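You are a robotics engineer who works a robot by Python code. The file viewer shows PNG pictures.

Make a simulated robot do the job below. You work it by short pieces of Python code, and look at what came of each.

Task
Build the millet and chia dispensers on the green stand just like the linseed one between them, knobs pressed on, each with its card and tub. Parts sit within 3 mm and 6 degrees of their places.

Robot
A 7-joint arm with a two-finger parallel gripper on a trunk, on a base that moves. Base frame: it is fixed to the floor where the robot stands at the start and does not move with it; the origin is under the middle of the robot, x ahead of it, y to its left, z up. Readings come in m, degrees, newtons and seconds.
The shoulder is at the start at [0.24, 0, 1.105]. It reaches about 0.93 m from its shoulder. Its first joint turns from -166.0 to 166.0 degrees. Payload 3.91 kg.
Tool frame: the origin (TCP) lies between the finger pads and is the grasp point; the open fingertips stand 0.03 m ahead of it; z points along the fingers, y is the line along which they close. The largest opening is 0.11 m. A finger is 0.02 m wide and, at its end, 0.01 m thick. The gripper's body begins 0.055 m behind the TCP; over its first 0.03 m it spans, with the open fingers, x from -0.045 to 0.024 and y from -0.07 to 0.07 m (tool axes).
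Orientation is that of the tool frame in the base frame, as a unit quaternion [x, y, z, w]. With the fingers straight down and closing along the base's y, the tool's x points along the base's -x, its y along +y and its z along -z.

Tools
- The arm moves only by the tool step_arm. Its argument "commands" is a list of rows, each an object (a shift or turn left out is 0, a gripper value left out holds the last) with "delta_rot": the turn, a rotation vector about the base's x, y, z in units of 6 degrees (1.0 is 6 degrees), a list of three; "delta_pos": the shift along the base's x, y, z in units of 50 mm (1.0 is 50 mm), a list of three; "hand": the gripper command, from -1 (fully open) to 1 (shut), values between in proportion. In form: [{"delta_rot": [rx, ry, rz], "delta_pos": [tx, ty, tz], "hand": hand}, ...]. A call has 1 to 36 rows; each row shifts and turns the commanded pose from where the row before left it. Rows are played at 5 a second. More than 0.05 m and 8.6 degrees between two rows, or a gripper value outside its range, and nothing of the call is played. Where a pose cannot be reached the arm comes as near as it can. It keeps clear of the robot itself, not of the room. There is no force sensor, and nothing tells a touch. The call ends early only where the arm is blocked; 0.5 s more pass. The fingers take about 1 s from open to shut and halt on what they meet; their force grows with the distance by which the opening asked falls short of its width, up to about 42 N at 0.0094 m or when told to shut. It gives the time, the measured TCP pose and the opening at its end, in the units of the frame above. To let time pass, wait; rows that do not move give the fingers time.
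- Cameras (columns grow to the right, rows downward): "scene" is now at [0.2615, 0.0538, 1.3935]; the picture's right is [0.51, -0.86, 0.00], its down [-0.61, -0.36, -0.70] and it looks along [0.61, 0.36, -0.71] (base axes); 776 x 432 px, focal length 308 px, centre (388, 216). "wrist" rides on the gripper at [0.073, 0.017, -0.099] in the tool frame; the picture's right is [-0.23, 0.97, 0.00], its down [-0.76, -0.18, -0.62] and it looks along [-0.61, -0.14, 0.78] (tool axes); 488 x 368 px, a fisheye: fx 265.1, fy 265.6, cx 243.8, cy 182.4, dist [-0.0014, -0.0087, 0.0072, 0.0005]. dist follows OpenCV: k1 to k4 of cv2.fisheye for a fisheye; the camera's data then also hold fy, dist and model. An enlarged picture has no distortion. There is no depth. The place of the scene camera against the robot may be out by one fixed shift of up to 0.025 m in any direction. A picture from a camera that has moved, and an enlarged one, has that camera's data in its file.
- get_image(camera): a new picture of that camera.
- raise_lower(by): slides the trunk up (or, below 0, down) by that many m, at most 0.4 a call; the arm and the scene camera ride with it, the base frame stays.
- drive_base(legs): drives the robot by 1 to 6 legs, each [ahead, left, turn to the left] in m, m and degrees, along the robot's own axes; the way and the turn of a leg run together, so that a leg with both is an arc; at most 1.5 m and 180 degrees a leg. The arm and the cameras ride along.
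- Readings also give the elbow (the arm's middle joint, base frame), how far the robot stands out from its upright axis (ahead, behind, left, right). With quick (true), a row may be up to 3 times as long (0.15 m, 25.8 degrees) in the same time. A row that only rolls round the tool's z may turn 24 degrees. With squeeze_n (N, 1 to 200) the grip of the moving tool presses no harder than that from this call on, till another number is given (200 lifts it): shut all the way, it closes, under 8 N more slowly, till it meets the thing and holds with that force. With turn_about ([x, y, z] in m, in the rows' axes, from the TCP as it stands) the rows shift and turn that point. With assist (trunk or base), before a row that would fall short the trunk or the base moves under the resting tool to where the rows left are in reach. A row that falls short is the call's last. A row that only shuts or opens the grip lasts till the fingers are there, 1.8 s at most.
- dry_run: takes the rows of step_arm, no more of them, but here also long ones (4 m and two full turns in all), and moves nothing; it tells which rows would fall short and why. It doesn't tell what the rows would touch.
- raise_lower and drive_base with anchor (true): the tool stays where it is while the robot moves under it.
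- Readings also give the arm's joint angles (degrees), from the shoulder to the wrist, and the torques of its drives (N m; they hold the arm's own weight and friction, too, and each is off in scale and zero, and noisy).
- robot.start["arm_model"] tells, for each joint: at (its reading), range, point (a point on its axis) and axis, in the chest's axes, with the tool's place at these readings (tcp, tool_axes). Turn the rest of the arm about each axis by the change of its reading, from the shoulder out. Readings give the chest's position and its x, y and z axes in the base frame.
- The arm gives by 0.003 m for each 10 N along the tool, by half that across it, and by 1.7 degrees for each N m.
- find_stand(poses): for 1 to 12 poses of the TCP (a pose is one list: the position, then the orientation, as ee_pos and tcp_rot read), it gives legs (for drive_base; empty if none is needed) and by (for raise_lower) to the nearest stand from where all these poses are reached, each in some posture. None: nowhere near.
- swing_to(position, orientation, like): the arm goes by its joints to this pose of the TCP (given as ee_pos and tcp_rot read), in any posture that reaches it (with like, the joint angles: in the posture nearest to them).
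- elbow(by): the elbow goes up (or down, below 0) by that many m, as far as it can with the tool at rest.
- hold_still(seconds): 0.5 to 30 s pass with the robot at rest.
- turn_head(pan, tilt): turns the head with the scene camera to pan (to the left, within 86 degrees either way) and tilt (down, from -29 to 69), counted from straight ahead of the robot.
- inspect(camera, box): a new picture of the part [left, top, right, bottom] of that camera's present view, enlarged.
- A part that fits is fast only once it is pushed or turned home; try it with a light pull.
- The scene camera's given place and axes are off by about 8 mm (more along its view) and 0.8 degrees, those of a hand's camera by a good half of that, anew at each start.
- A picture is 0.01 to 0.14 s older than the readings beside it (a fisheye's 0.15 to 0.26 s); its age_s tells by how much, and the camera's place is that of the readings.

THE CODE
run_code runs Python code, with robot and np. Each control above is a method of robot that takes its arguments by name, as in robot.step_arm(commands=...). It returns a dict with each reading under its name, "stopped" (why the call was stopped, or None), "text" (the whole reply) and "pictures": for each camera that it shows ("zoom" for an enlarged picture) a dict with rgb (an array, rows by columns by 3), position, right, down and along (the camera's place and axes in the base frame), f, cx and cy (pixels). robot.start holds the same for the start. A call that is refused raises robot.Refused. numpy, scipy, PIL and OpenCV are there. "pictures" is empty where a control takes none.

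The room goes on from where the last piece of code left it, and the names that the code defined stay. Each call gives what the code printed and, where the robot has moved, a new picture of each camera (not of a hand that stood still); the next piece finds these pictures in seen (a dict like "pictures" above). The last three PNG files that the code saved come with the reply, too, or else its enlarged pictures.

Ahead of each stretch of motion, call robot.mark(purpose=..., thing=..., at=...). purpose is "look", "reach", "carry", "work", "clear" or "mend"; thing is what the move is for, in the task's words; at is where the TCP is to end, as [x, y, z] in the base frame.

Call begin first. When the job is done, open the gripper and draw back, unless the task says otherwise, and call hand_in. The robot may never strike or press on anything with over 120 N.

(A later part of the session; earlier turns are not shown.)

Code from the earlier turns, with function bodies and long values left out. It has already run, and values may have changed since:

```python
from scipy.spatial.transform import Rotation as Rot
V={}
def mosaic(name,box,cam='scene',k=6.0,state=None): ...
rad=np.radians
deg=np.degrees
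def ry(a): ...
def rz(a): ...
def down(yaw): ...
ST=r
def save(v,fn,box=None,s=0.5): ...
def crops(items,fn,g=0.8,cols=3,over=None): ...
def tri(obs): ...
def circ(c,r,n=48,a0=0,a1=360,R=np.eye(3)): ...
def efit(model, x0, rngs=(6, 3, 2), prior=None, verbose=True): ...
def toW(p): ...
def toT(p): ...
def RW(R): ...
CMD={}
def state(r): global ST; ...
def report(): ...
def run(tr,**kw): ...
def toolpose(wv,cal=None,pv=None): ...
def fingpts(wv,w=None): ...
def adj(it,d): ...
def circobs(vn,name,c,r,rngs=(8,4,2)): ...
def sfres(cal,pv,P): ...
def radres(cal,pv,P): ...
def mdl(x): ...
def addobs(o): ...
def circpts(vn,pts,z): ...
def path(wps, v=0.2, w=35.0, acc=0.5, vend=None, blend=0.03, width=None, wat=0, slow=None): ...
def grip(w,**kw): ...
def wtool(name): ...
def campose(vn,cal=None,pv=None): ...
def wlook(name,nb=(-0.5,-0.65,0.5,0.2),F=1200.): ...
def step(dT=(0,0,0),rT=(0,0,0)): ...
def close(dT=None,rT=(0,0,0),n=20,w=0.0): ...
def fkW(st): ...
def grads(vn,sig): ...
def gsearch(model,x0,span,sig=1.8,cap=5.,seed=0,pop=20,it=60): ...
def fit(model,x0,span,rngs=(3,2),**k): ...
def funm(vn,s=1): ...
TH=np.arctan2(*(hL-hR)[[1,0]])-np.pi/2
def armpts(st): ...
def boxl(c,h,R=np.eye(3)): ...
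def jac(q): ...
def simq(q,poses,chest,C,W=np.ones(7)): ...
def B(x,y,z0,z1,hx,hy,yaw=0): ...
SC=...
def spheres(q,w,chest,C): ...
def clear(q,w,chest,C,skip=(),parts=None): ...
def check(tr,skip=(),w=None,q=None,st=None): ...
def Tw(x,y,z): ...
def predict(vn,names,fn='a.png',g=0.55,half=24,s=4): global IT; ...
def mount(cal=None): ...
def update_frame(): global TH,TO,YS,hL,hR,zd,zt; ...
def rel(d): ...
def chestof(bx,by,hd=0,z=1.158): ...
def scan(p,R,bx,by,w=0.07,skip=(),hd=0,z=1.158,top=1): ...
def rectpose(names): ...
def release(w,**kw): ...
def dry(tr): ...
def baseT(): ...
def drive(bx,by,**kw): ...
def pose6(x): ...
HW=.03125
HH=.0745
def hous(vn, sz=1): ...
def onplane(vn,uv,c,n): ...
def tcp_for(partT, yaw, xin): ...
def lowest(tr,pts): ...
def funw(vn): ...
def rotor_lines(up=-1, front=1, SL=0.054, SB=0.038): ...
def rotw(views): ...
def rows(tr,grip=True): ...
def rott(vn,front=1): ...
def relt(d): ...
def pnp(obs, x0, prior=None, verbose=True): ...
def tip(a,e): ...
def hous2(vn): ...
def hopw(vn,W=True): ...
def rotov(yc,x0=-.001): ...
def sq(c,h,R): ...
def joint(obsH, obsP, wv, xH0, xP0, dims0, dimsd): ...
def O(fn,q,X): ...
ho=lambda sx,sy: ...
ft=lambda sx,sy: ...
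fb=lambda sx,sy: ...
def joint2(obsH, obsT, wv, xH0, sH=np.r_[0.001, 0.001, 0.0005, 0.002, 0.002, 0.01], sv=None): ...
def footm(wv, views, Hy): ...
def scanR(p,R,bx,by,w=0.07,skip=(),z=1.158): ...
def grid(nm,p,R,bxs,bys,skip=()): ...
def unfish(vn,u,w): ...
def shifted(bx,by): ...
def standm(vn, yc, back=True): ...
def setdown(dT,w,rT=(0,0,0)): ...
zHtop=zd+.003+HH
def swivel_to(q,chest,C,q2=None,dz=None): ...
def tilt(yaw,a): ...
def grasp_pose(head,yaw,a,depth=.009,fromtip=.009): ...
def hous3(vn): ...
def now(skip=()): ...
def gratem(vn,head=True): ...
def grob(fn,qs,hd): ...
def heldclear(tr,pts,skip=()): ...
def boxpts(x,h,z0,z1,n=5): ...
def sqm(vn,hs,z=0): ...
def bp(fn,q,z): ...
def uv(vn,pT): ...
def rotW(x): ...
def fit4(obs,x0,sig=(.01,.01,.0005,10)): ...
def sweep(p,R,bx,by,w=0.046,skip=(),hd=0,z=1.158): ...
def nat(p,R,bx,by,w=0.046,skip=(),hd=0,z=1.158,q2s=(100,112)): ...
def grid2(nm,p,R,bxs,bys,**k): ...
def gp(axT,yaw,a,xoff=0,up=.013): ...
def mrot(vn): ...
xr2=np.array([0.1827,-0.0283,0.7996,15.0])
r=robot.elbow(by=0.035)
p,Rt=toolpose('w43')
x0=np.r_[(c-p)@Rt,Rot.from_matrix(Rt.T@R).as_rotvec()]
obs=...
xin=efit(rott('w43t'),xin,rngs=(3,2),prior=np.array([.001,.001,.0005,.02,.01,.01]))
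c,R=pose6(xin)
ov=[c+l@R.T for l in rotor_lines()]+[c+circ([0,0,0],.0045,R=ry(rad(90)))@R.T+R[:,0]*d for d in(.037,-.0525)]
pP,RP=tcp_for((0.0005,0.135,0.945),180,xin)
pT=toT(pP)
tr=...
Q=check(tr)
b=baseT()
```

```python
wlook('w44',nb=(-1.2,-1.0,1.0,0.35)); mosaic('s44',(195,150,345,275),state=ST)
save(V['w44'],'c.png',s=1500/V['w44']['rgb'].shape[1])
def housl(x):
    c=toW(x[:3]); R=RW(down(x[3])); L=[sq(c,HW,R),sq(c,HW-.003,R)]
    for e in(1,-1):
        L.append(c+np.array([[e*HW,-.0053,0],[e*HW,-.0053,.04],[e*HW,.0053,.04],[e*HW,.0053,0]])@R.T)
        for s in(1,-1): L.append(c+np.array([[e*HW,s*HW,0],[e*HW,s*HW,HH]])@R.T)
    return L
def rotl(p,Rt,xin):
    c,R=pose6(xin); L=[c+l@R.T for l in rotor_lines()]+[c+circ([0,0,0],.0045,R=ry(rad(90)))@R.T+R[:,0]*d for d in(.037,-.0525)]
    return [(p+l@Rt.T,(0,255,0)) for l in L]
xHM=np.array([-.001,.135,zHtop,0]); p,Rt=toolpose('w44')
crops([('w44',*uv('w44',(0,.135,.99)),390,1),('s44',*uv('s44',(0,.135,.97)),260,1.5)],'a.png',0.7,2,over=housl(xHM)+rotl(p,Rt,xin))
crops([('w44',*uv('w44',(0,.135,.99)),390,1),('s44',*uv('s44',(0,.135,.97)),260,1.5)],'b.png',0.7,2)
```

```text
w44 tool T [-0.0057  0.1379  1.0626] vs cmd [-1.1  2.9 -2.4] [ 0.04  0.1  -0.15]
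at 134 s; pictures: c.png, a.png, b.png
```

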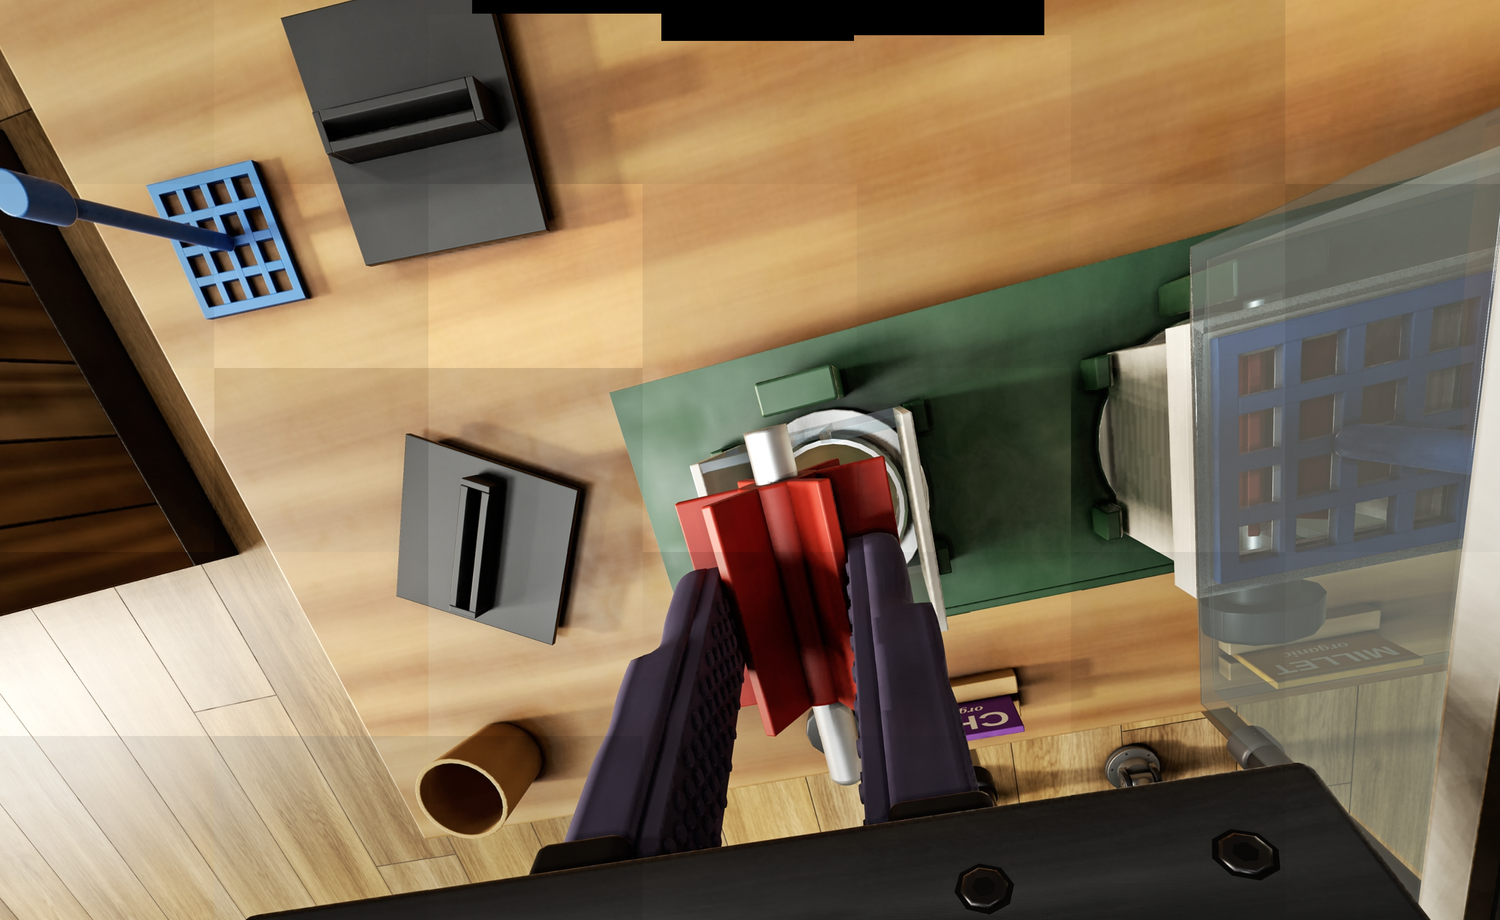

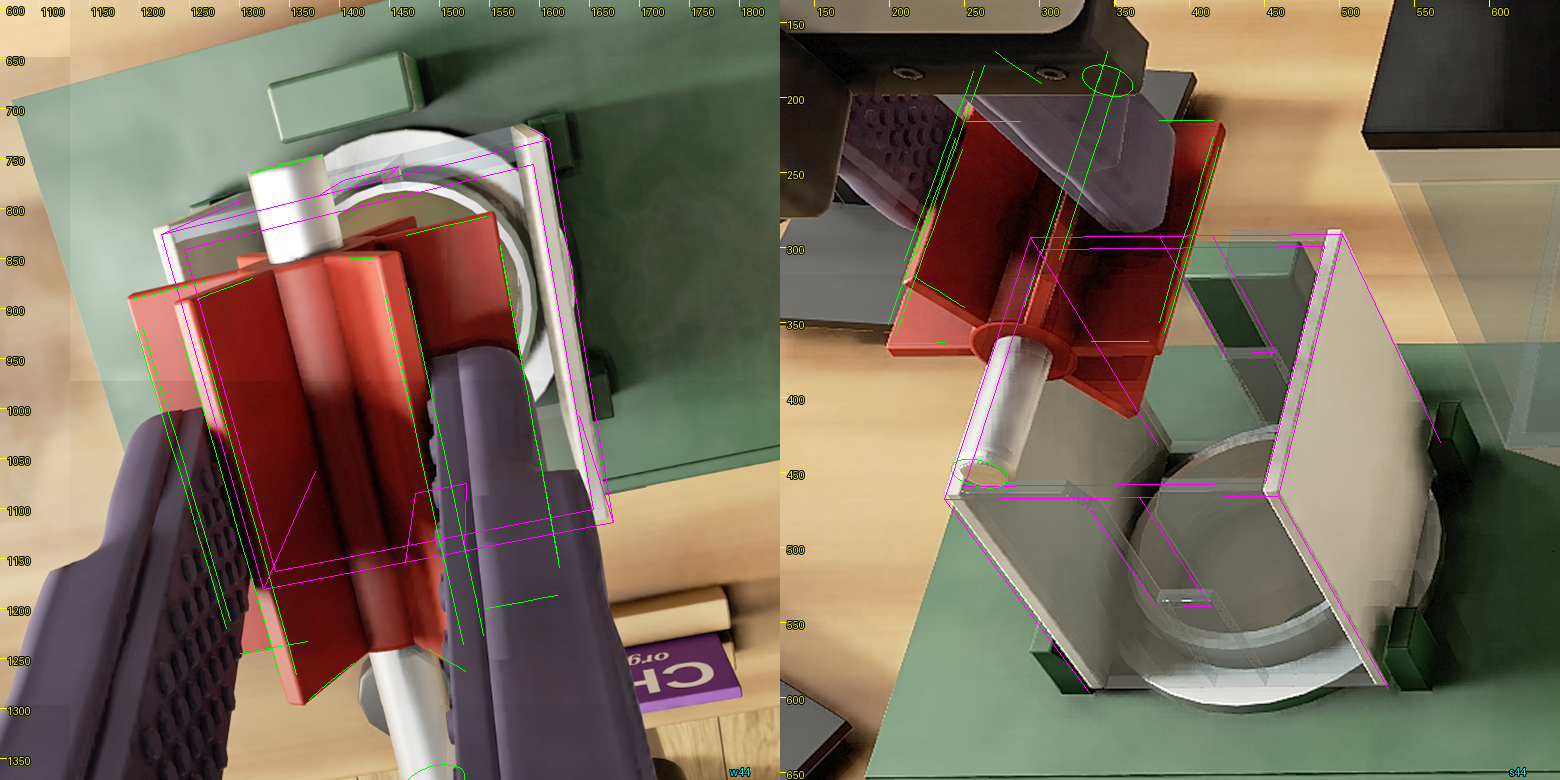

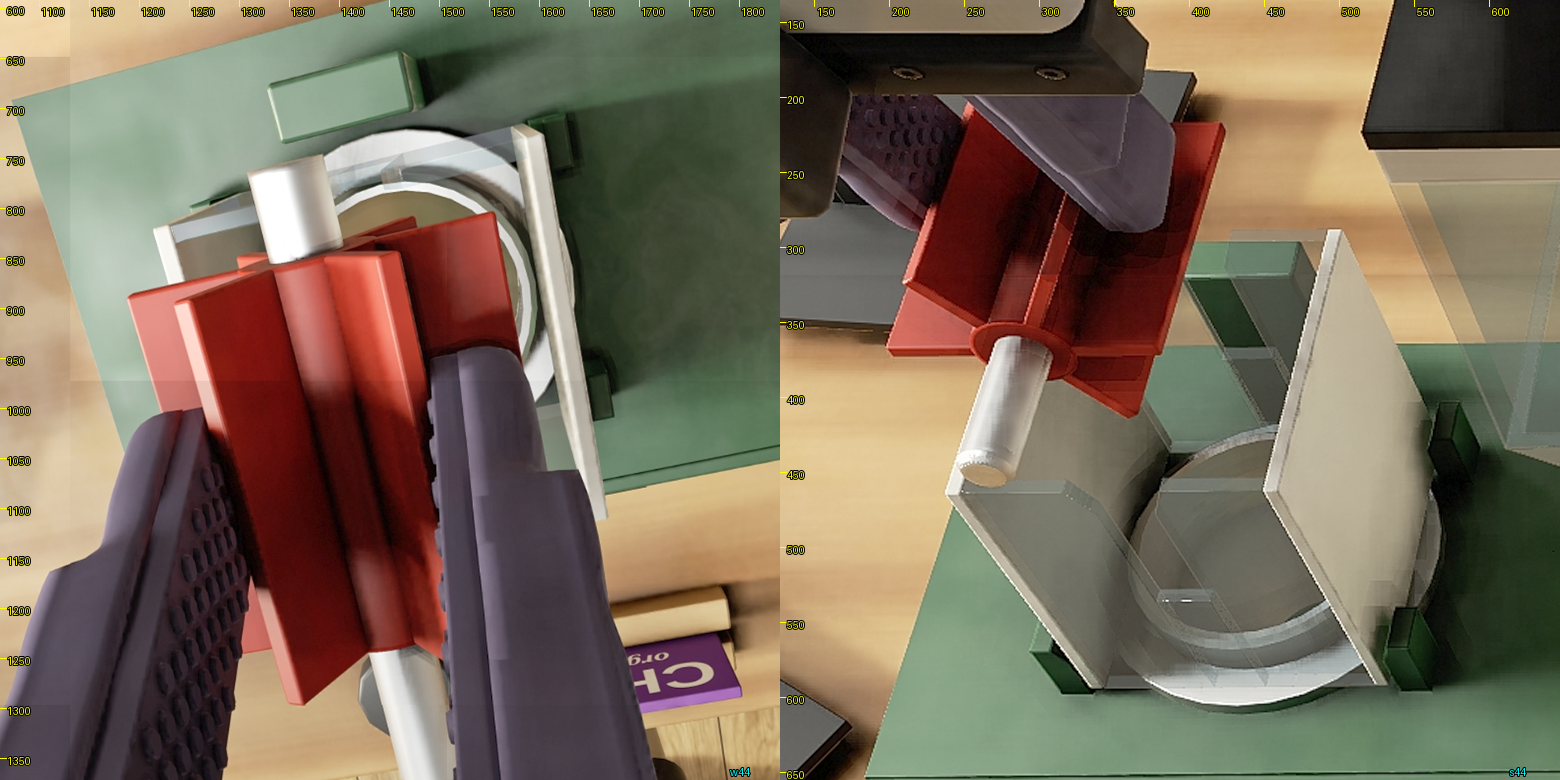

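```python
obsH=[O('b',(153,229),[-HW,HW,0]),O('b',(545,137),[-HW,-HW,0]),O('b',(607,518),[HW,-HW,0]),
      O('b',(946,494),[HW,HW,0]),O('b',(1278,491),[HW,-HW,0]),O('b',(1340,230),[-HW,-HW,0]),O('b',(1387,684),[HW,-HW,HH])]
c,R=pose6(xin); inT=lambda X: c+R@np.array(X,float)
obsT=[O('b',(129,297),inT(tip(-90,1))),O('b',(494,212),inT(tip(90,1))),O('b',(296,703),inT(tip(-30,-1))),
      O('b',(888,352),inT(tip(-90,-1))),O('b',(1161,351),inT(tip(90,-1))),O('b',(1224,127),inT(tip(90,1))),O('b',(984,474),inT([-.0525,0,0]))]
xH=joint2(obsH,obsT,'w44',np.r_[-.0005,.135,zHtop,0,0,0],sv='s44')
p,Rt=toolpose('w44'); rc=toT(p+Rt@c); Rr=rz(-TH)@Rt@R
print('rotor',rc.round(4),'axis',(-Rr[:,0]).round(4),'housing-rotor',((xH[:3]-rc)*1e3).round(1),'yawH',deg(xH[5]))
```

```text
H [0.     0.1354 0.9806] [ 0.01 -0.08 -0.1 ] pv [-0.  -0.2 -0.6] [-0.06 -0.02  0.08] 
 res [ 0.7  0.1 -1.1 -2.3  0.9  1.6 -1.6  0.4 -0.7  0.6  1.2  0.3  0.3  0.7  1.7  1.5 -0.   1.6 -0.2 -1.3  0.9 -1.  -0.3 -1.9  0.2  0.1  0.1  1.1]
rotor [-0.0006  0.1375  1.0199] axis [-1.      0.0014  0.0013] housing-rotor [  0.7  -2.1 -39.2] yawH -0.09950620211916601
at 134 s; pictures: none, as the robot has not moved
```

```python
r=robot.elbow(by=0.07); state(r); report()
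tr=path([(rel((0.0007,-0.0021,-0.011)),None),(rel((0.0007,-0.0021,-0.028)),None)],v=0.05,blend=0.004); check(tr,skip=('houM',)); run(tr); print(now(('houM',)))
wlook('w45',nb=(-0.45,-0.55,0.45,0.3)); mosaic('s45',(215,165,315,265),state=ST)
p,Rt=toolpose('w45')
crops([('w45',*uv('w45',(0,.135,.99)),390,1),('s45',*uv('s45',(0,.135,.97)),260,1.5)],'a.png',0.7,2,over=housl(np.r_[0,.1354,zHtop,0])+rotl(p,Rt,xin))
crops([('w45',*uv('w45',(0,.135,.99)),390,1),('s45',*uv('s45',(0,.135,.97)),260,1.5)],'b.png',0.7,2)
```

```text
t 134.7 stop None T [-0.004   0.1371  1.063 ] err mm [ 0.6  2.1 -2. ] deg [ 0.12  0.2  -0.09] w 0.0255 
 q [29.8, 119.8, -84.0, 131.7, 100.1, -77.7, -76.5] tau [-0.87, 9.75, 7.57, -3.89, -0.42, 0.05, -0.05] elbowT [-0.039 -0.214  1.339] chest z 1.1561
4 rows; clear {'finger': (0.055, 'finger', 'lin', 1), 'hand': (0.013, 'body', 'lin', 2), 'arm': (0.06, 'flange', 'linC', 2)} 
 q end [ 29. 119. -88. 133.  96. -76. -75.] limit margin [134.   4.  59.  14.  65.  38.  95.]
t 136.0 stop None T [-0.0038  0.1335  1.0365] err mm [ 0.2  0.7 -0.5] deg [ 0.13  0.31 -0.09] w 0.0255 
 q [28.5, 110.9, -85.1, 133.1, 92.7, -83.1, -74.0] tau [-1.77, 10.77, 7.68, -2.6, -0.52, 0.05, 0.06] elbowT [-0.015 -0.22   1.289] chest z 1.1575
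{'finger': (0.055, 'finger', 'lin'), 'hand': (0.013, 'body', 'lin'), 'arm': (0.057, 'wrist', 'linC')}
w45 tool T [-0.0025  0.1345  1.0369] vs cmd [ 1.4  1.7 -0.1] [ 0.09  0.14 -0.14]
at 136 s; pictures: scene, wrist, a.png, b.png
```

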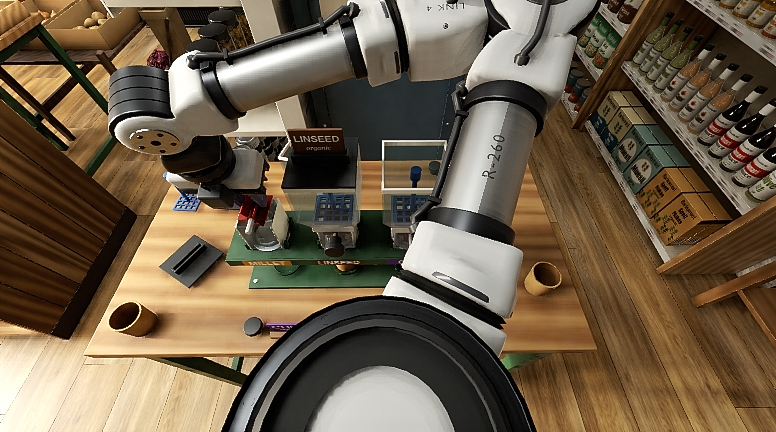

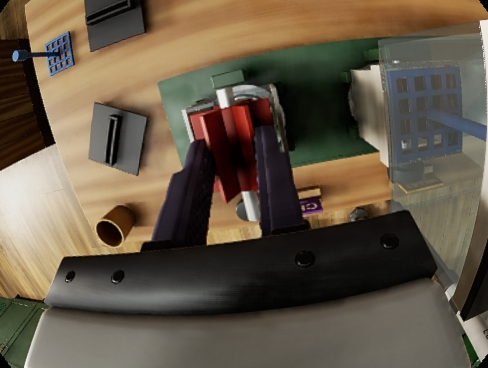

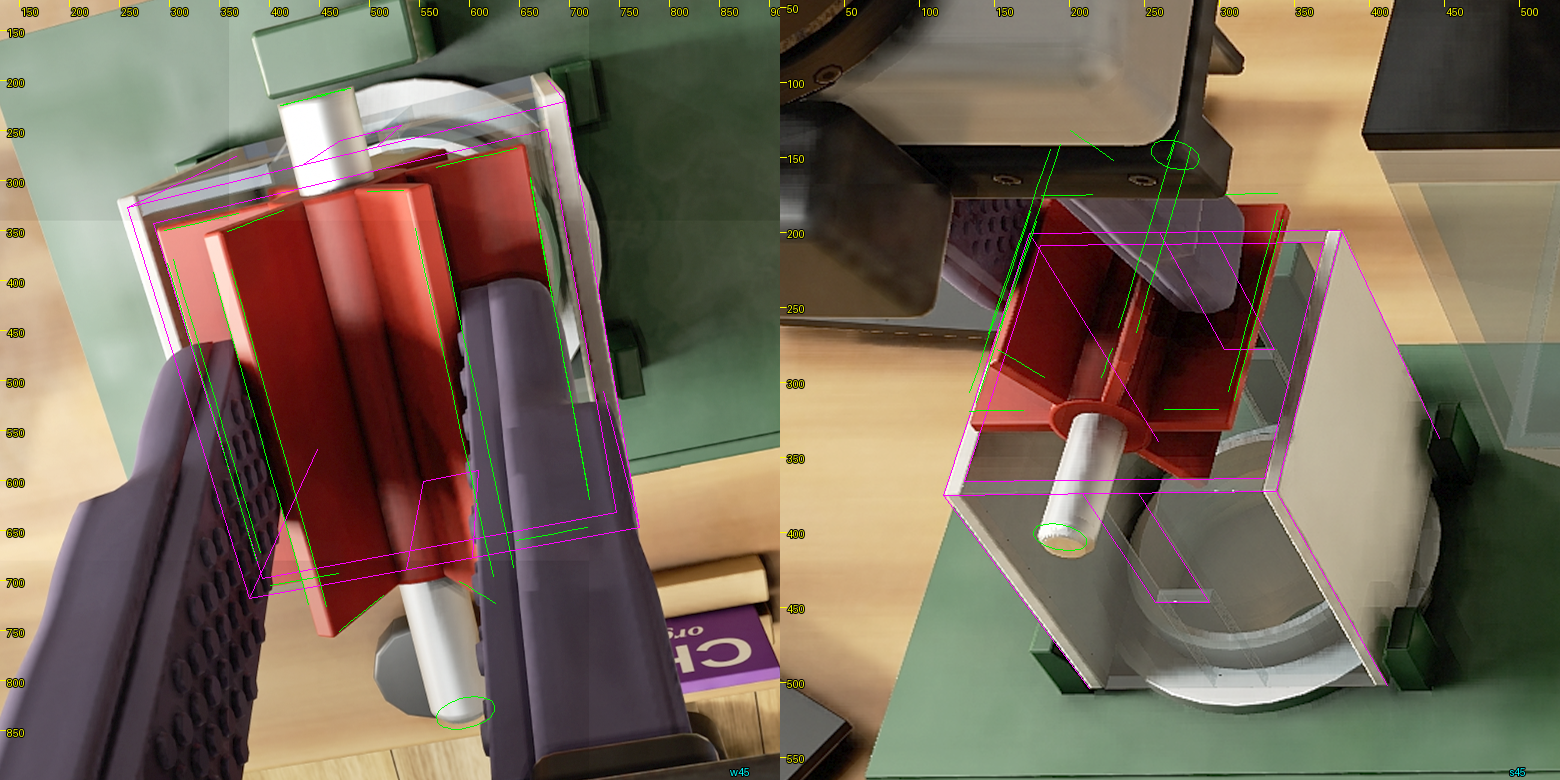

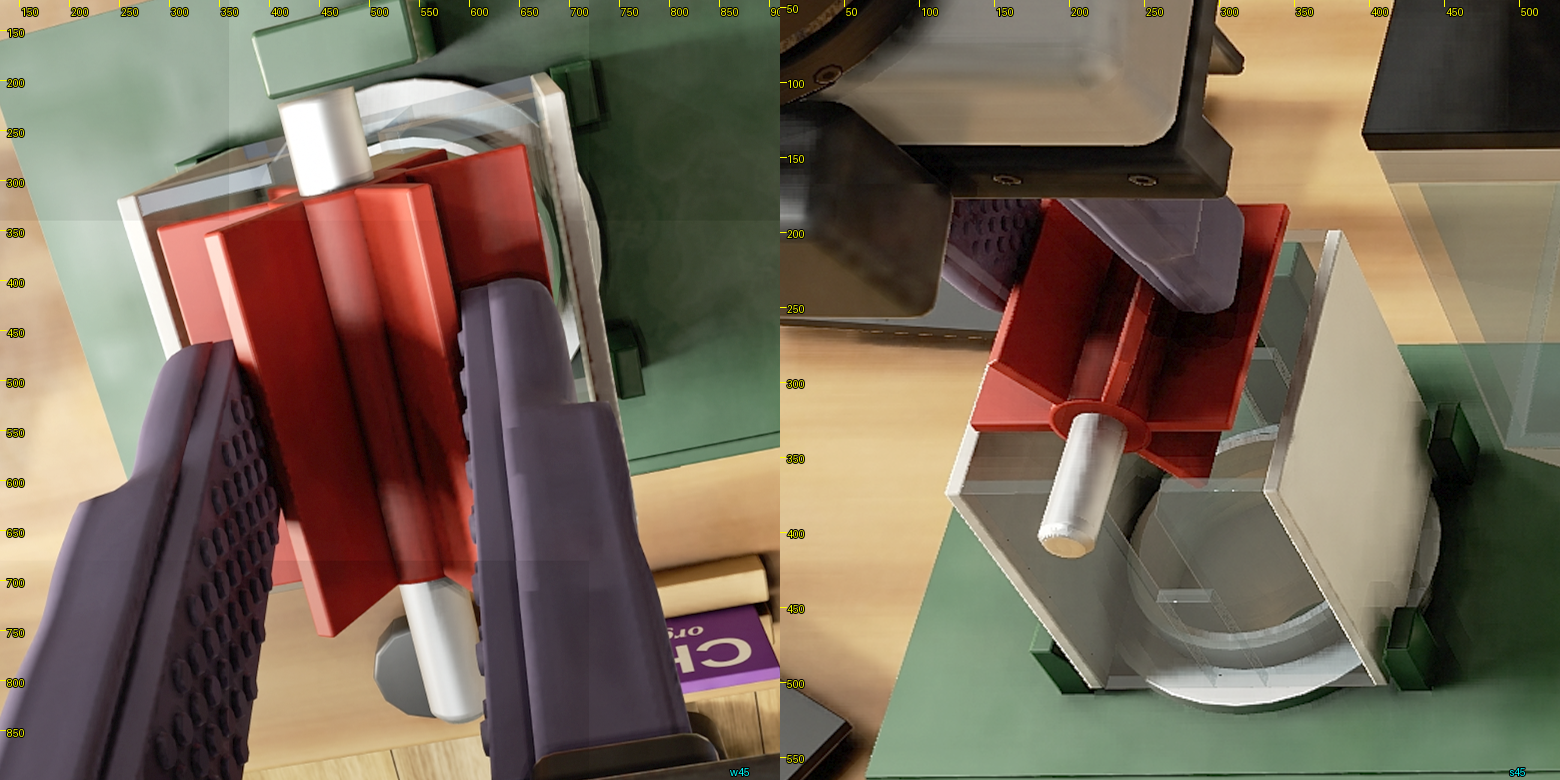

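```python
obsH=[O('b',(118,200),[-HW,HW,0]),O('b',(564,93),[-HW,-HW,0]),
      O('b',(946,494),[HW,HW,0]),O('b',(1278,491),[HW,-HW,0]),O('b',(1340,230),[-HW,-HW,0]),O('b',(1387,684),[HW,-HW,HH])]
obsT=[O('b',(158,228),inT(tip(-90,1))),O('b',(524,146),inT(tip(90,1))),O('b',(326,635),inT(tip(-30,-1))),
      O('b',(971,427),inT(tip(-90,-1))),O('b',(1231,427),inT(tip(90,-1))),O('b',(1288,208),inT(tip(90,1))),O('b',(1066,545),inT([-.0525,0,0]))]
xH=joint2(obsH,obsT,'w45',np.r_[0,.1354,zHtop,0,0,0],sv='s45')
p,Rt=toolpose('w45'); rc=toT(p+Rt@c); Rr=rz(-TH)@Rt@R
print('rotor',rc.round(4),'axis',(-Rr[:,0]).round(4),'housing-rotor',((xH[:3]-rc)*1e3).round(1),'yawH',deg(xH[5]))
b=baseT(); sweep(toT(rel((0,0,-.048))),rz(-TH)@CMD['R'],b[0],b[1],hd=b[2],skip=('houM',))
```

```text
H [0.0004 0.1354 0.9808] [ 0.02 -0.03  0.01] pv [-0.8 -0.2 -1.9] [-0.01  0.03  0.06] 
 res [ 0.8  0.1 -0.8  0.  -1.1 -0.1 -0.3 -0.2  1.3 -0.2  0.5  0.1  2.8  2.5  0.1 -0.3 -0.1 -1.3  0.6 -0.5 -0.1 -1.8  0.1  0.6 -0.8  1.9]
rotor [0.0017 0.1344 0.993 ] axis [-1.      0.0015  0.0028] housing-rotor [ -1.3   1.  -12.2] yawH 0.006397630296065876
   ([24, 76, -79, 134, 71, -112, -78], (-0.066, 'elbow', 'hopC'), [0.01, -0.21, 1.08])
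   ([25, 81, -81, 134, 73, -107, -76], (-0.042, 'upper', 'hopC'), [0.01, -0.21, 1.11])
   ([25, 85, -83, 134, 75, -103, -75], (-0.031, 'fore', 'linC'), [0.01, -0.22, 1.13])
   ([26, 90, -85, 134, 78, -98, -74], (-0.024, 'fore', 'linC'), [0.01, -0.22, 1.16])
   ([26, 94, -87, 134, 80, -94, -73], (-0.009, 'fore', 'linC'), [0.01, -0.22, 1.19])
   ([26, 99, -89, 134, 82, -89, -72], (0.004, 'fore', 'linC'), [0.01, -0.22, 1.22])
   ([26, 104, -91, 134, 83, -85, -72], (0.014, 'fore', 'linC'), [0.0, -0.22, 1.24])
   ([26, 108, -93, 134, 85, -80, -71], (0.022, 'fore', 'linC'), [-0.01, -0.22, 1.27])
   ([26, 113, -95, 134, 87, -75, -71], (0.029, 'fore', 'linC'), [-0.01, -0.21, 1.3])
   ([25, 117, -97, 134, 89, -71, -71], (0.035, 'wrist', 'linC'), [-0.02, -0.2, 1.32])
   ([25, 122, -99, 134, 91, -66, -71], (0.039, 'wrist', 'linC'), [-0.03, -0.19, 1.34])
   hand (0.013, 'body', 'lin') (0.029, 'finger', 'postL')
at 136 s; pictures: none, as the robot has not moved
```

```python
tr=path([(rel((-0.0012,0.0007,-0.005)),None),(rel((-0.0012,0.0007,-0.046)),None)],v=0.04,blend=0.003,slow=(0.008,0.02)); run(tr); print(now(('houM',)))
wlook('w46',nb=(-0.45,-0.55,0.45,0.3)); mosaic('s46',(215,165,315,265),state=ST)
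p,Rt=toolpose('w46')
crops([('w46',540,450,390,1),('s46',*uv('s46',(0,.135,.95)),260,1.5)],'a.png',0.7,2,over=housl(np.r_[0,.1354,zHtop,0])+rotl(p,Rt,xin))
crops([('w46',540,450,390,1),('s46',*uv('s46',(0,.135,.95)),260,1.5)],'b.png',0.7,2)
```

```text
t 137.9 stop None T [-0.0052  0.1354  0.9922] err mm [-0.   1.8  1.2] deg [0.09 0.09 0.02] w 0.0255 
 q [26.4, 104.3, -90.3, 134.2, 84.4, -84.5, -71.3] tau [-1.28, 11.99, 8.23, -2.03, -0.46, -0.02, 0.02] elbowT [ 0.005 -0.213  1.245] chest z 1.1571
{'finger': (0.027, 'finger', 'postL'), 'hand': (0.015, 'body', 'lin'), 'arm': (0.016, 'fore', 'linC')}
w46 tool T [-0.0044  0.1369  0.9916] vs cmd [0.7 3.3 0.6] [ 0.01  0.17 -0.05]
at 138 s; pictures: scene, wrist, a.png, b.png
```

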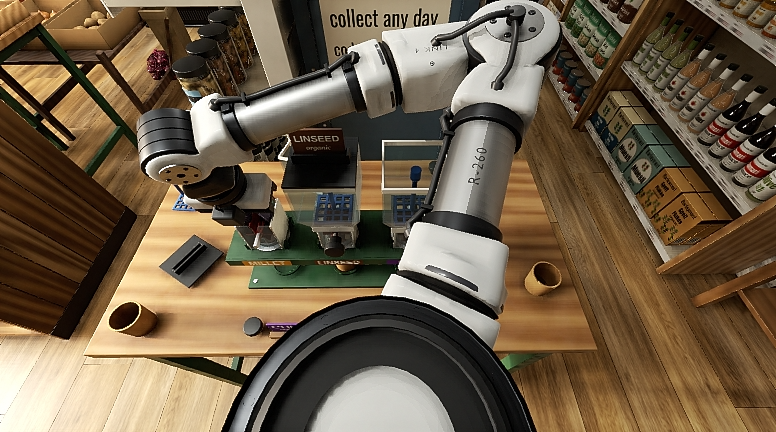

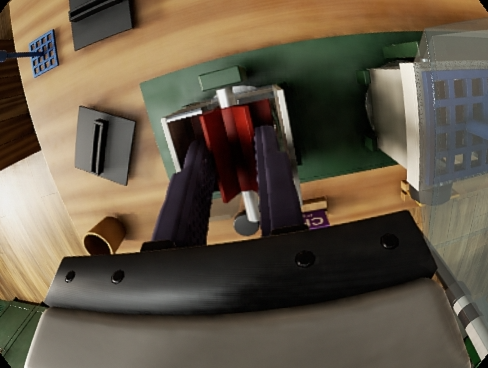

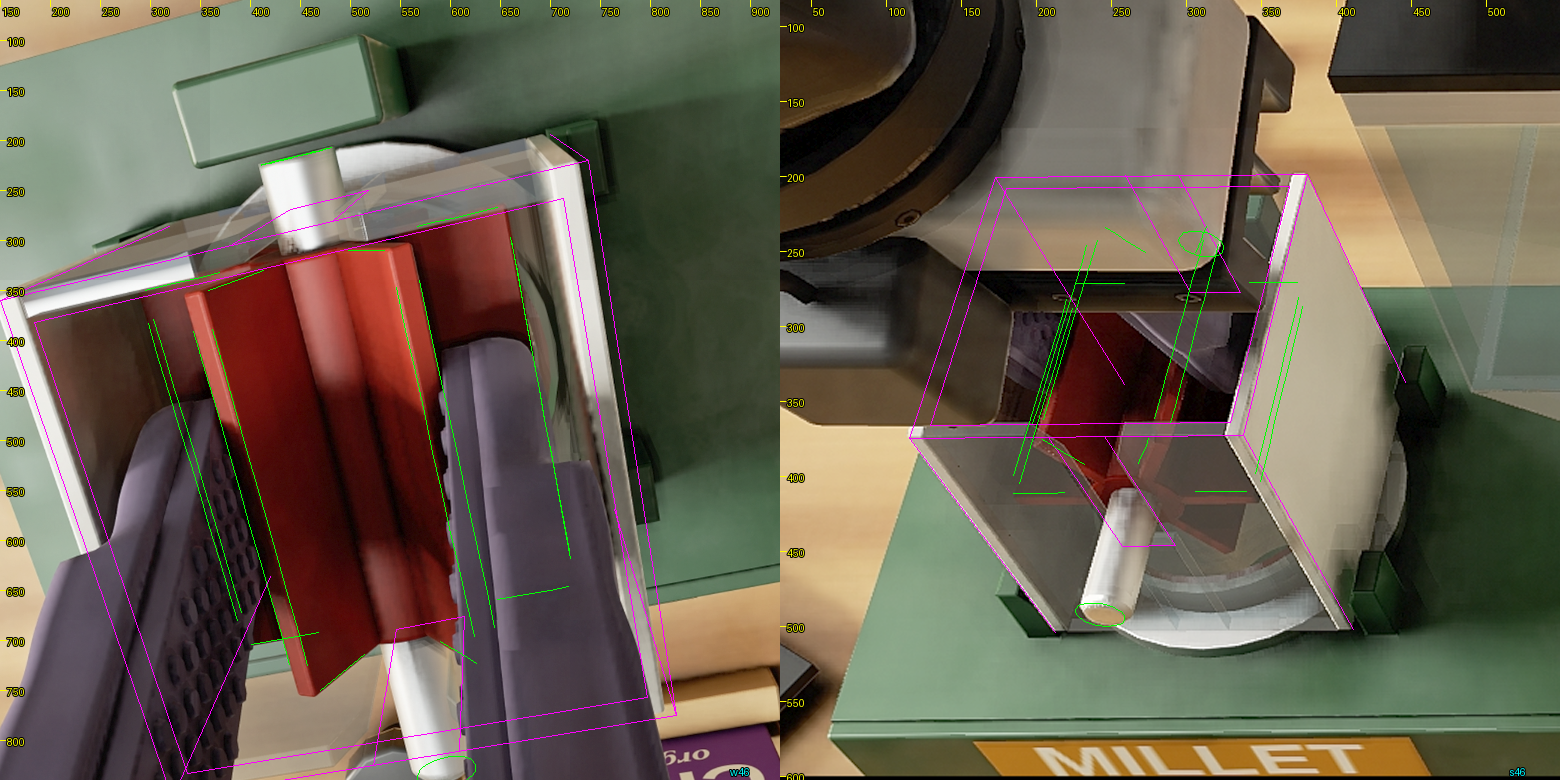

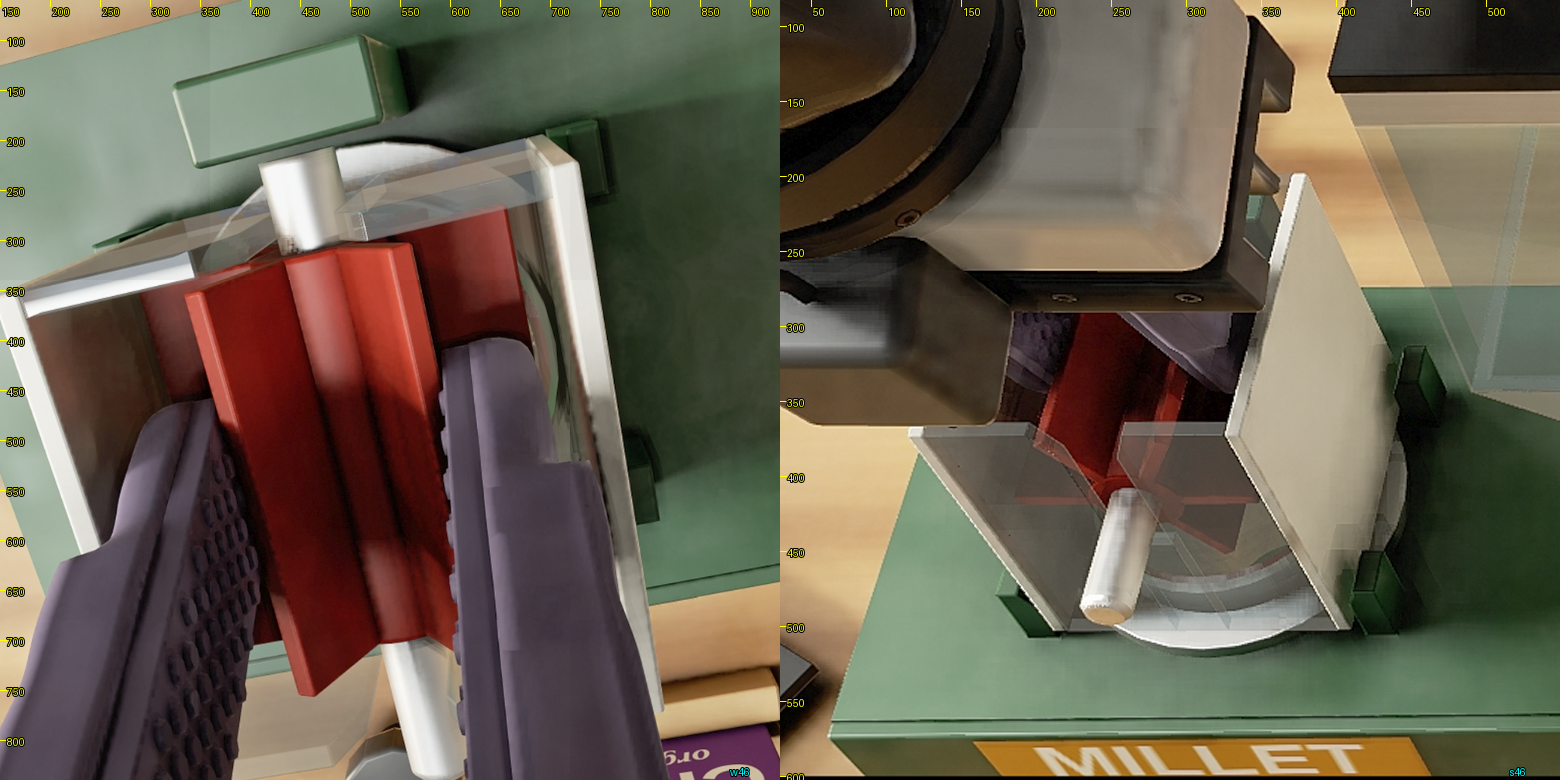

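```python
setdown((0,-0.0007,-0.003),0.031)
robot.mark(purpose='clear',thing='rotor for the millet dispenser',at=[float(x) for x in rel((0,0,.08))])
mosaic('s47',(215,165,315,265),state=ST); wlook('w47',nb=(-0.45,-0.55,0.45,0.3))
crops([('w47',540,450,390,1),('s47',*uv('s47',(0,.135,.95)),260,1.5)],'b.png',0.7,2)
k=V['s39']['rgb'].shape[1]/1600; k2=V['s40']['rgb'].shape[1]/1600
print('shelf corner',toT(tri([('s39',np.array([152,147])*k),('s40',np.array([307,50])*k2)])).round(3),'screw',toT(tri([('s39',np.array([566,130])*k),('s40',np.array([757,33])*k2)])).round(3))
Rh=down(163.5); ph=np.array([0.2448,0.1013,0.9086+.004])
tr=path([(rel((0,0,.075)),None),(Tw(0.03,0.137,1.10),RW(tilt(178,-13))),(Tw(ph[0]-.02,ph[1]+.004,1.06),RW(Rh)),(Tw(ph[0],ph[1],1.0),RW(Rh)),(Tw(ph[0],ph[1],0.965),RW(Rh))],v=0.2,blend=0.03,width=0.11,wat=0.33)
Q=check(tr,skip=('houM',)); b=baseT()
print([ (nat(toT(p),rz(-TH)@R,b[0],b[1],hd=b[2],w=.026,q2s=(98,)) or [(np.nan,)])[0][0] for p,R,_ in tr]); print([(toT(p).round(3).tolist(),w) for p,R,w in tr])
sweep(ph,Rh,b[0],b[1],hd=b[2],skip=('hop1',),w=.11)
```

```text
t 138.8 stop None T [-0.0044  0.1347  0.9883] err mm [0.7 1.8 0.3] deg [ 0.13  0.31 -0.09] w 0.0316 
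 q [26.5, 104.0, -90.8, 134.4, 83.8, -84.3, -71.2] tau [-0.7, 11.75, 8.01, -1.35, -0.39, -0.03, 0.03] elbowT [ 0.005 -0.218  1.242] chest z 1.1571
w47 tool T [-0.0054  0.1357  0.9883] vs cmd [-0.3  2.8  0.3] [ 0.1   0.33 -0.04]
shelf corner [0.36  0.446 0.866] screw [0.425 0.089 0.83 ]
13 rows; clear {'finger': (0.013, 'finger', 'lin', 4), 'hand': (0.013, 'body', 'lin', 0), 'arm': (0.018, 'upper', 'hopC', 12)} 
 q end [  20.   94.  -93.   79.   95.  -88. -106.] limit margin [135.  15.  54.  12.  64.  21.  66.]
[0.006, 0.013, 0.039, 0.037, 0.039, 0.054, 0.049, 0.043, 0.038, 0.043, 0.044, 0.033, 0.029]
[([-0.005, 0.133, 0.999], 0.031), ([-0.005, 0.133, 1.029], 0.031), ([0.002, 0.134, 1.064], 0.031), ([0.025, 0.135, 1.089], 0.031), ([0.058, 0.132, 1.094], 0.11), ([0.095, 0.126, 1.087], 0.11), ([0.132, 0.12, 1.079], 0.11), ([0.17, 0.114, 1.071], 0.11), ([0.206, 0.108, 1.062], 0.11), ([0.23, 0.104, 1.04], 0.11), ([0.241, 0.102, 1.005], 0.11), ([0.245, 0.101, 0.976], 0.11), ([0.245, 0.101, 0.965], 0.11)]
   ([11, 60, -54, 78, 50, -113, -116], (-0.072, 'elbow', 'hopC'), [-0.0, -0.13, 1.0])
   ([13, 63, -59, 78, 55, -111, -114], (-0.082, 'upper', 'hopC'), [-0.0, -0.14, 1.01])
   ([15, 66, -64, 78, 59, -108, -112], (-0.091, 'upper', 'hopC'), [0.0, -0.15, 1.02])
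   ([16, 68, -68, 78, 64, -105, -111], (-0.082, 'upper', 'hopC'), [0.01, -0.16, 1.04])
   ([17, 71, -73, 78, 68, -102, -109], (-0.075, 'upper', 'hopC'), [0.01, -0.17, 1.05])
   ([18, 74, -77, 78, 72, -99, -108], (-0.074, 'upper', 'hopC'), [0.01, -0.17, 1.07])
   ([19, 78, -81, 78, 76, -96, -107], (-0.064, 'upper', 'hopC'), [0.02, -0.18, 1.09])
   ([19, 81, -85, 78, 80, -93, -107], (-0.057, 'upper', 'hopC'), [0.02, -0.18, 1.1])
   ([20, 84, -89, 78, 84, -90, -106], (-0.04, 'upper', 'hopC'), [0.02, -0.18, 1.12])
   ([20, 87, -92, 78, 88, -87, -106], (-0.022, 'upper', 'hopC'), [0.02, -0.18, 1.14])
   ([19, 90, -96, 78, 91, -84, -106], (-0.005, 'elbow', 'hopC'), [0.02, -0.18, 1.16])
   ([19, 93, -100, 78, 95, -81, -106], (0.01, 'elbow', 'hopC'), [0.02, -0.18, 1.17])
   ([18, 96, -104, 78, 99, -78, -106], (0.025, 'upper', 'hopC'), [0.02, -0.18, 1.19])
   ([17, 99, -108, 78, 103, -74, -107], (0.036, 'upper', 'hopC'), [0.02, -0.17, 1.21])
   ([16, 102, -112, 78, 107, -71, -108], (0.047, 'upper', 'hopC'), [0.02, -0.16, 1.22])
   ([15, 105, -116, 78, 112, -68, -109], (0.055, 'elbow', 'linC'), [0.02, -0.16, 1.24])
   ([13, 108, -121, 78, 116, -66, -110], (0.056, 'elbow', 'linC'), [0.02, -0.15, 1.25])
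   ([11, 111, -125, 78, 121, -63, -112], (0.058, 'elbow', 'linC'), [0.02, -0.14, 1.27])
   ([9, 113, -130, 78, 126, -60, -114], (0.06, 'elbow', 'linC'), [0.01, -0.12, 1.28])
   ([7, 116, -135, 78, 131, -58, -116], (0.064, 'elbow', 'linC'), [0.01, -0.11, 1.29])
   ([4, 118, -140, 78, 136, -55, -119], (0.067, 'elbow', 'linC'), [0.01, -0.1, 1.3])
   ([2, 120, -145, 78, 142, -53, -122], (0.071, 'elbow', 'linC'), [0.0, -0.08, 1.31])
   hand (0.154, 'body', 'postL') (0.101, 'finger', 'table')
at 139 s; pictures: scene, wrist, b.png
```

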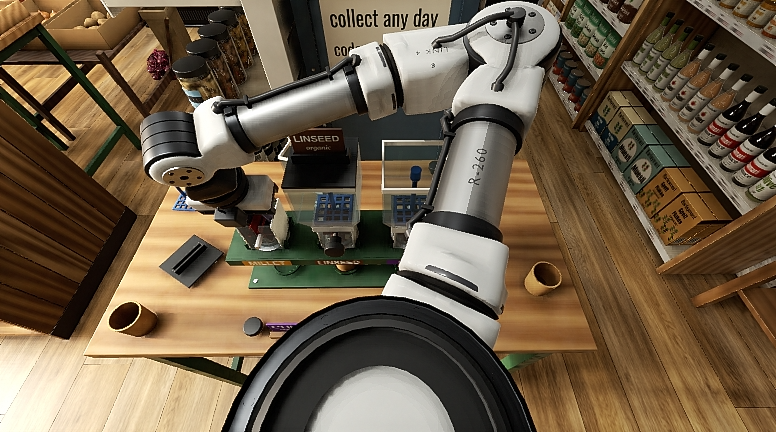

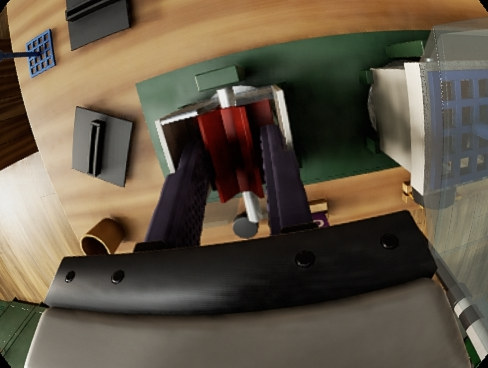

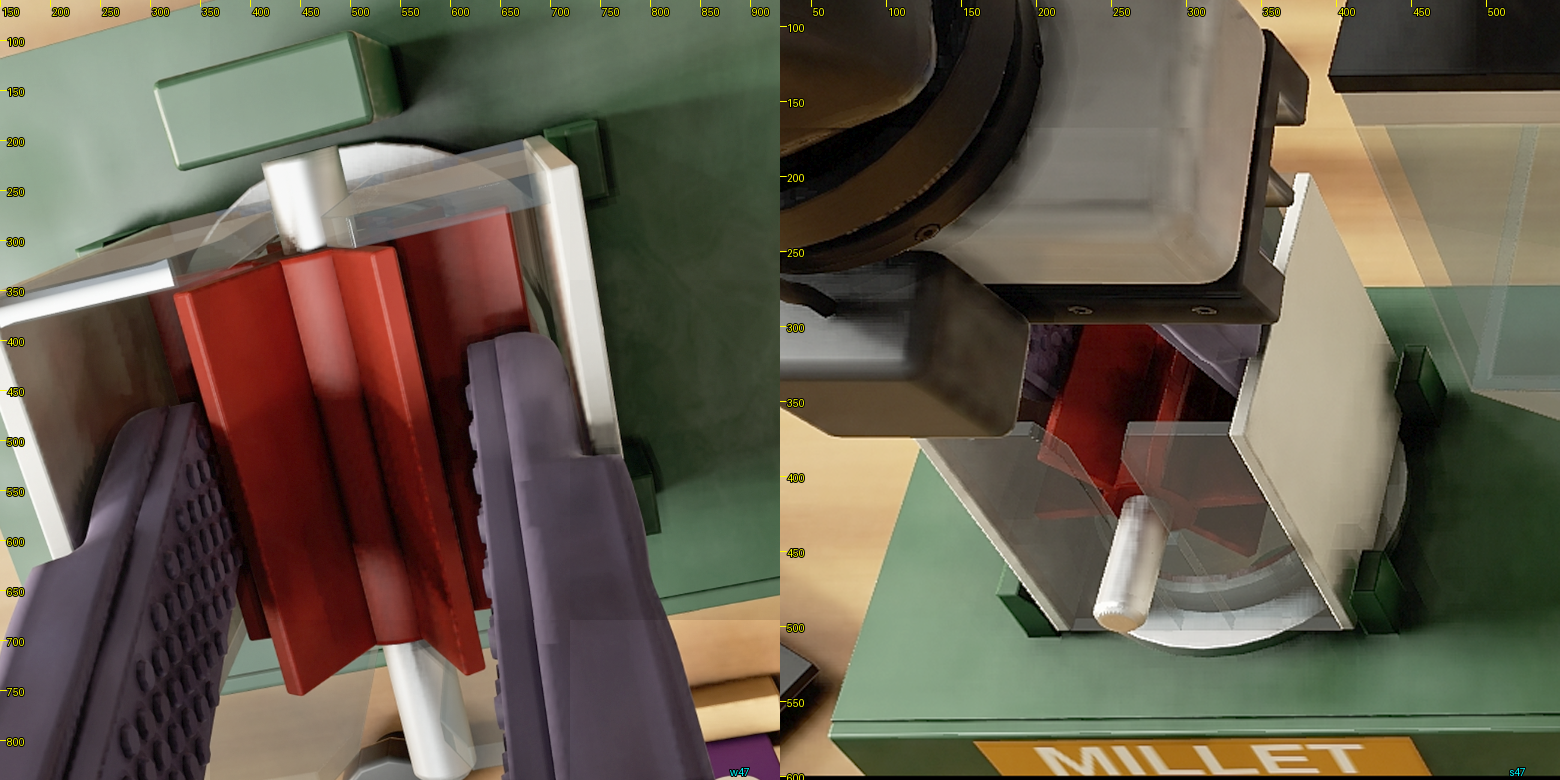

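```python
SC['door']=B(0.45,0,0,2,0.027,0.5); SC['shelf']=B(0.55,0.30,0,2,0.195,0.17)
tr=path([(rel((0,0.001,.075)),None),(Tw(0.03,0.139,1.11),RW(tilt(178,-13))),(Tw(ph[0]-.03,ph[1]+.006,1.08),RW(Rh)),(Tw(ph[0],ph[1],1.0),RW(Rh))],v=0.2,blend=0.03,width=0.11,wat=0.42)
Q=check(tr,skip=('houM',))
robot.mark(purpose='reach',thing='hopper for the millet dispenser',at=[float(x) for x in Tw(*ph)])
run(tr,squeeze_n=25); print(now())
r=robot.elbow(by=0.10); state(r); report(); print(now())
wlook('w48',nb=(-0.7,-0.7,0.7,0.35)); 
x=fit(sqm(['w48'],(.049,.046)),[0.2448,0.1013,0.9086,-16.5],[.004,.004,.0005,2])
crops([('w48',*uv('w48',(0.245,.101,.89)),600,1)],'a.png',0.8,1,over=[sq(toW(x[:3]),h,RW(down(x[3]))) for h in(.049,.046)])
```

```text
13 rows; clear {'finger': (0.02, 'finger', 'lin', 5), 'hand': (0.013, 'body', 'lin', 0), 'arm': (0.022, 'fore', 'linC', 0)} 
 q end [  20.   97.  -91.   79.   97.  -90. -106.] limit margin [135.  15.  56.  12.  62.  20.  66.]
t 141.9 stop None T [0.245  0.1024 1.0025] err mm [0.2 1.1 2.5] deg [-0.03 -0.11  0.11] w 0.1099 
 q [20.0, 96.8, -91.0, 78.6, 96.7, -90.3, -106.0] tau [-0.74, 18.29, 9.09, -1.01, -0.18, 0.15, 0.03] elbowT [ 0.024 -0.181  1.202] chest z 1.1578
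{'finger': (0.063, 'finger', 'hop1'), 'hand': (0.057, 'cam', 'shelf'), 'arm': (0.032, 'upper', 'hopC')}
t 143.0 stop None T [0.2451 0.1026 1.0024] err mm [0.3 1.3 2.4] deg [-0.06 -0.22  0.11] w 0.1099 
 q [15.2, 115.8, -116.7, 78.7, 121.9, -71.7, -112.4] tau [-0.83, 17.65, 7.52, -4.7, -0.03, 0.11, -0.05] elbowT [ 0.005 -0.152  1.304] chest z 1.158
{'finger': (0.063, 'finger', 'hop1'), 'hand': (0.057, 'cam', 'shelf'), 'arm': (0.069, 'wrist', 'shelf')}
w48 tool T [0.2471 0.1046 1.0018] vs cmd [2.3 3.3 1.8] [ 0.   -0.19  0.02]
score 0.95 {'w48': (0.45, 0.56)} [  0.2484   0.1035   0.9096 -16.4805]
at 143 s; pictures: scene, wrist, a.png
```

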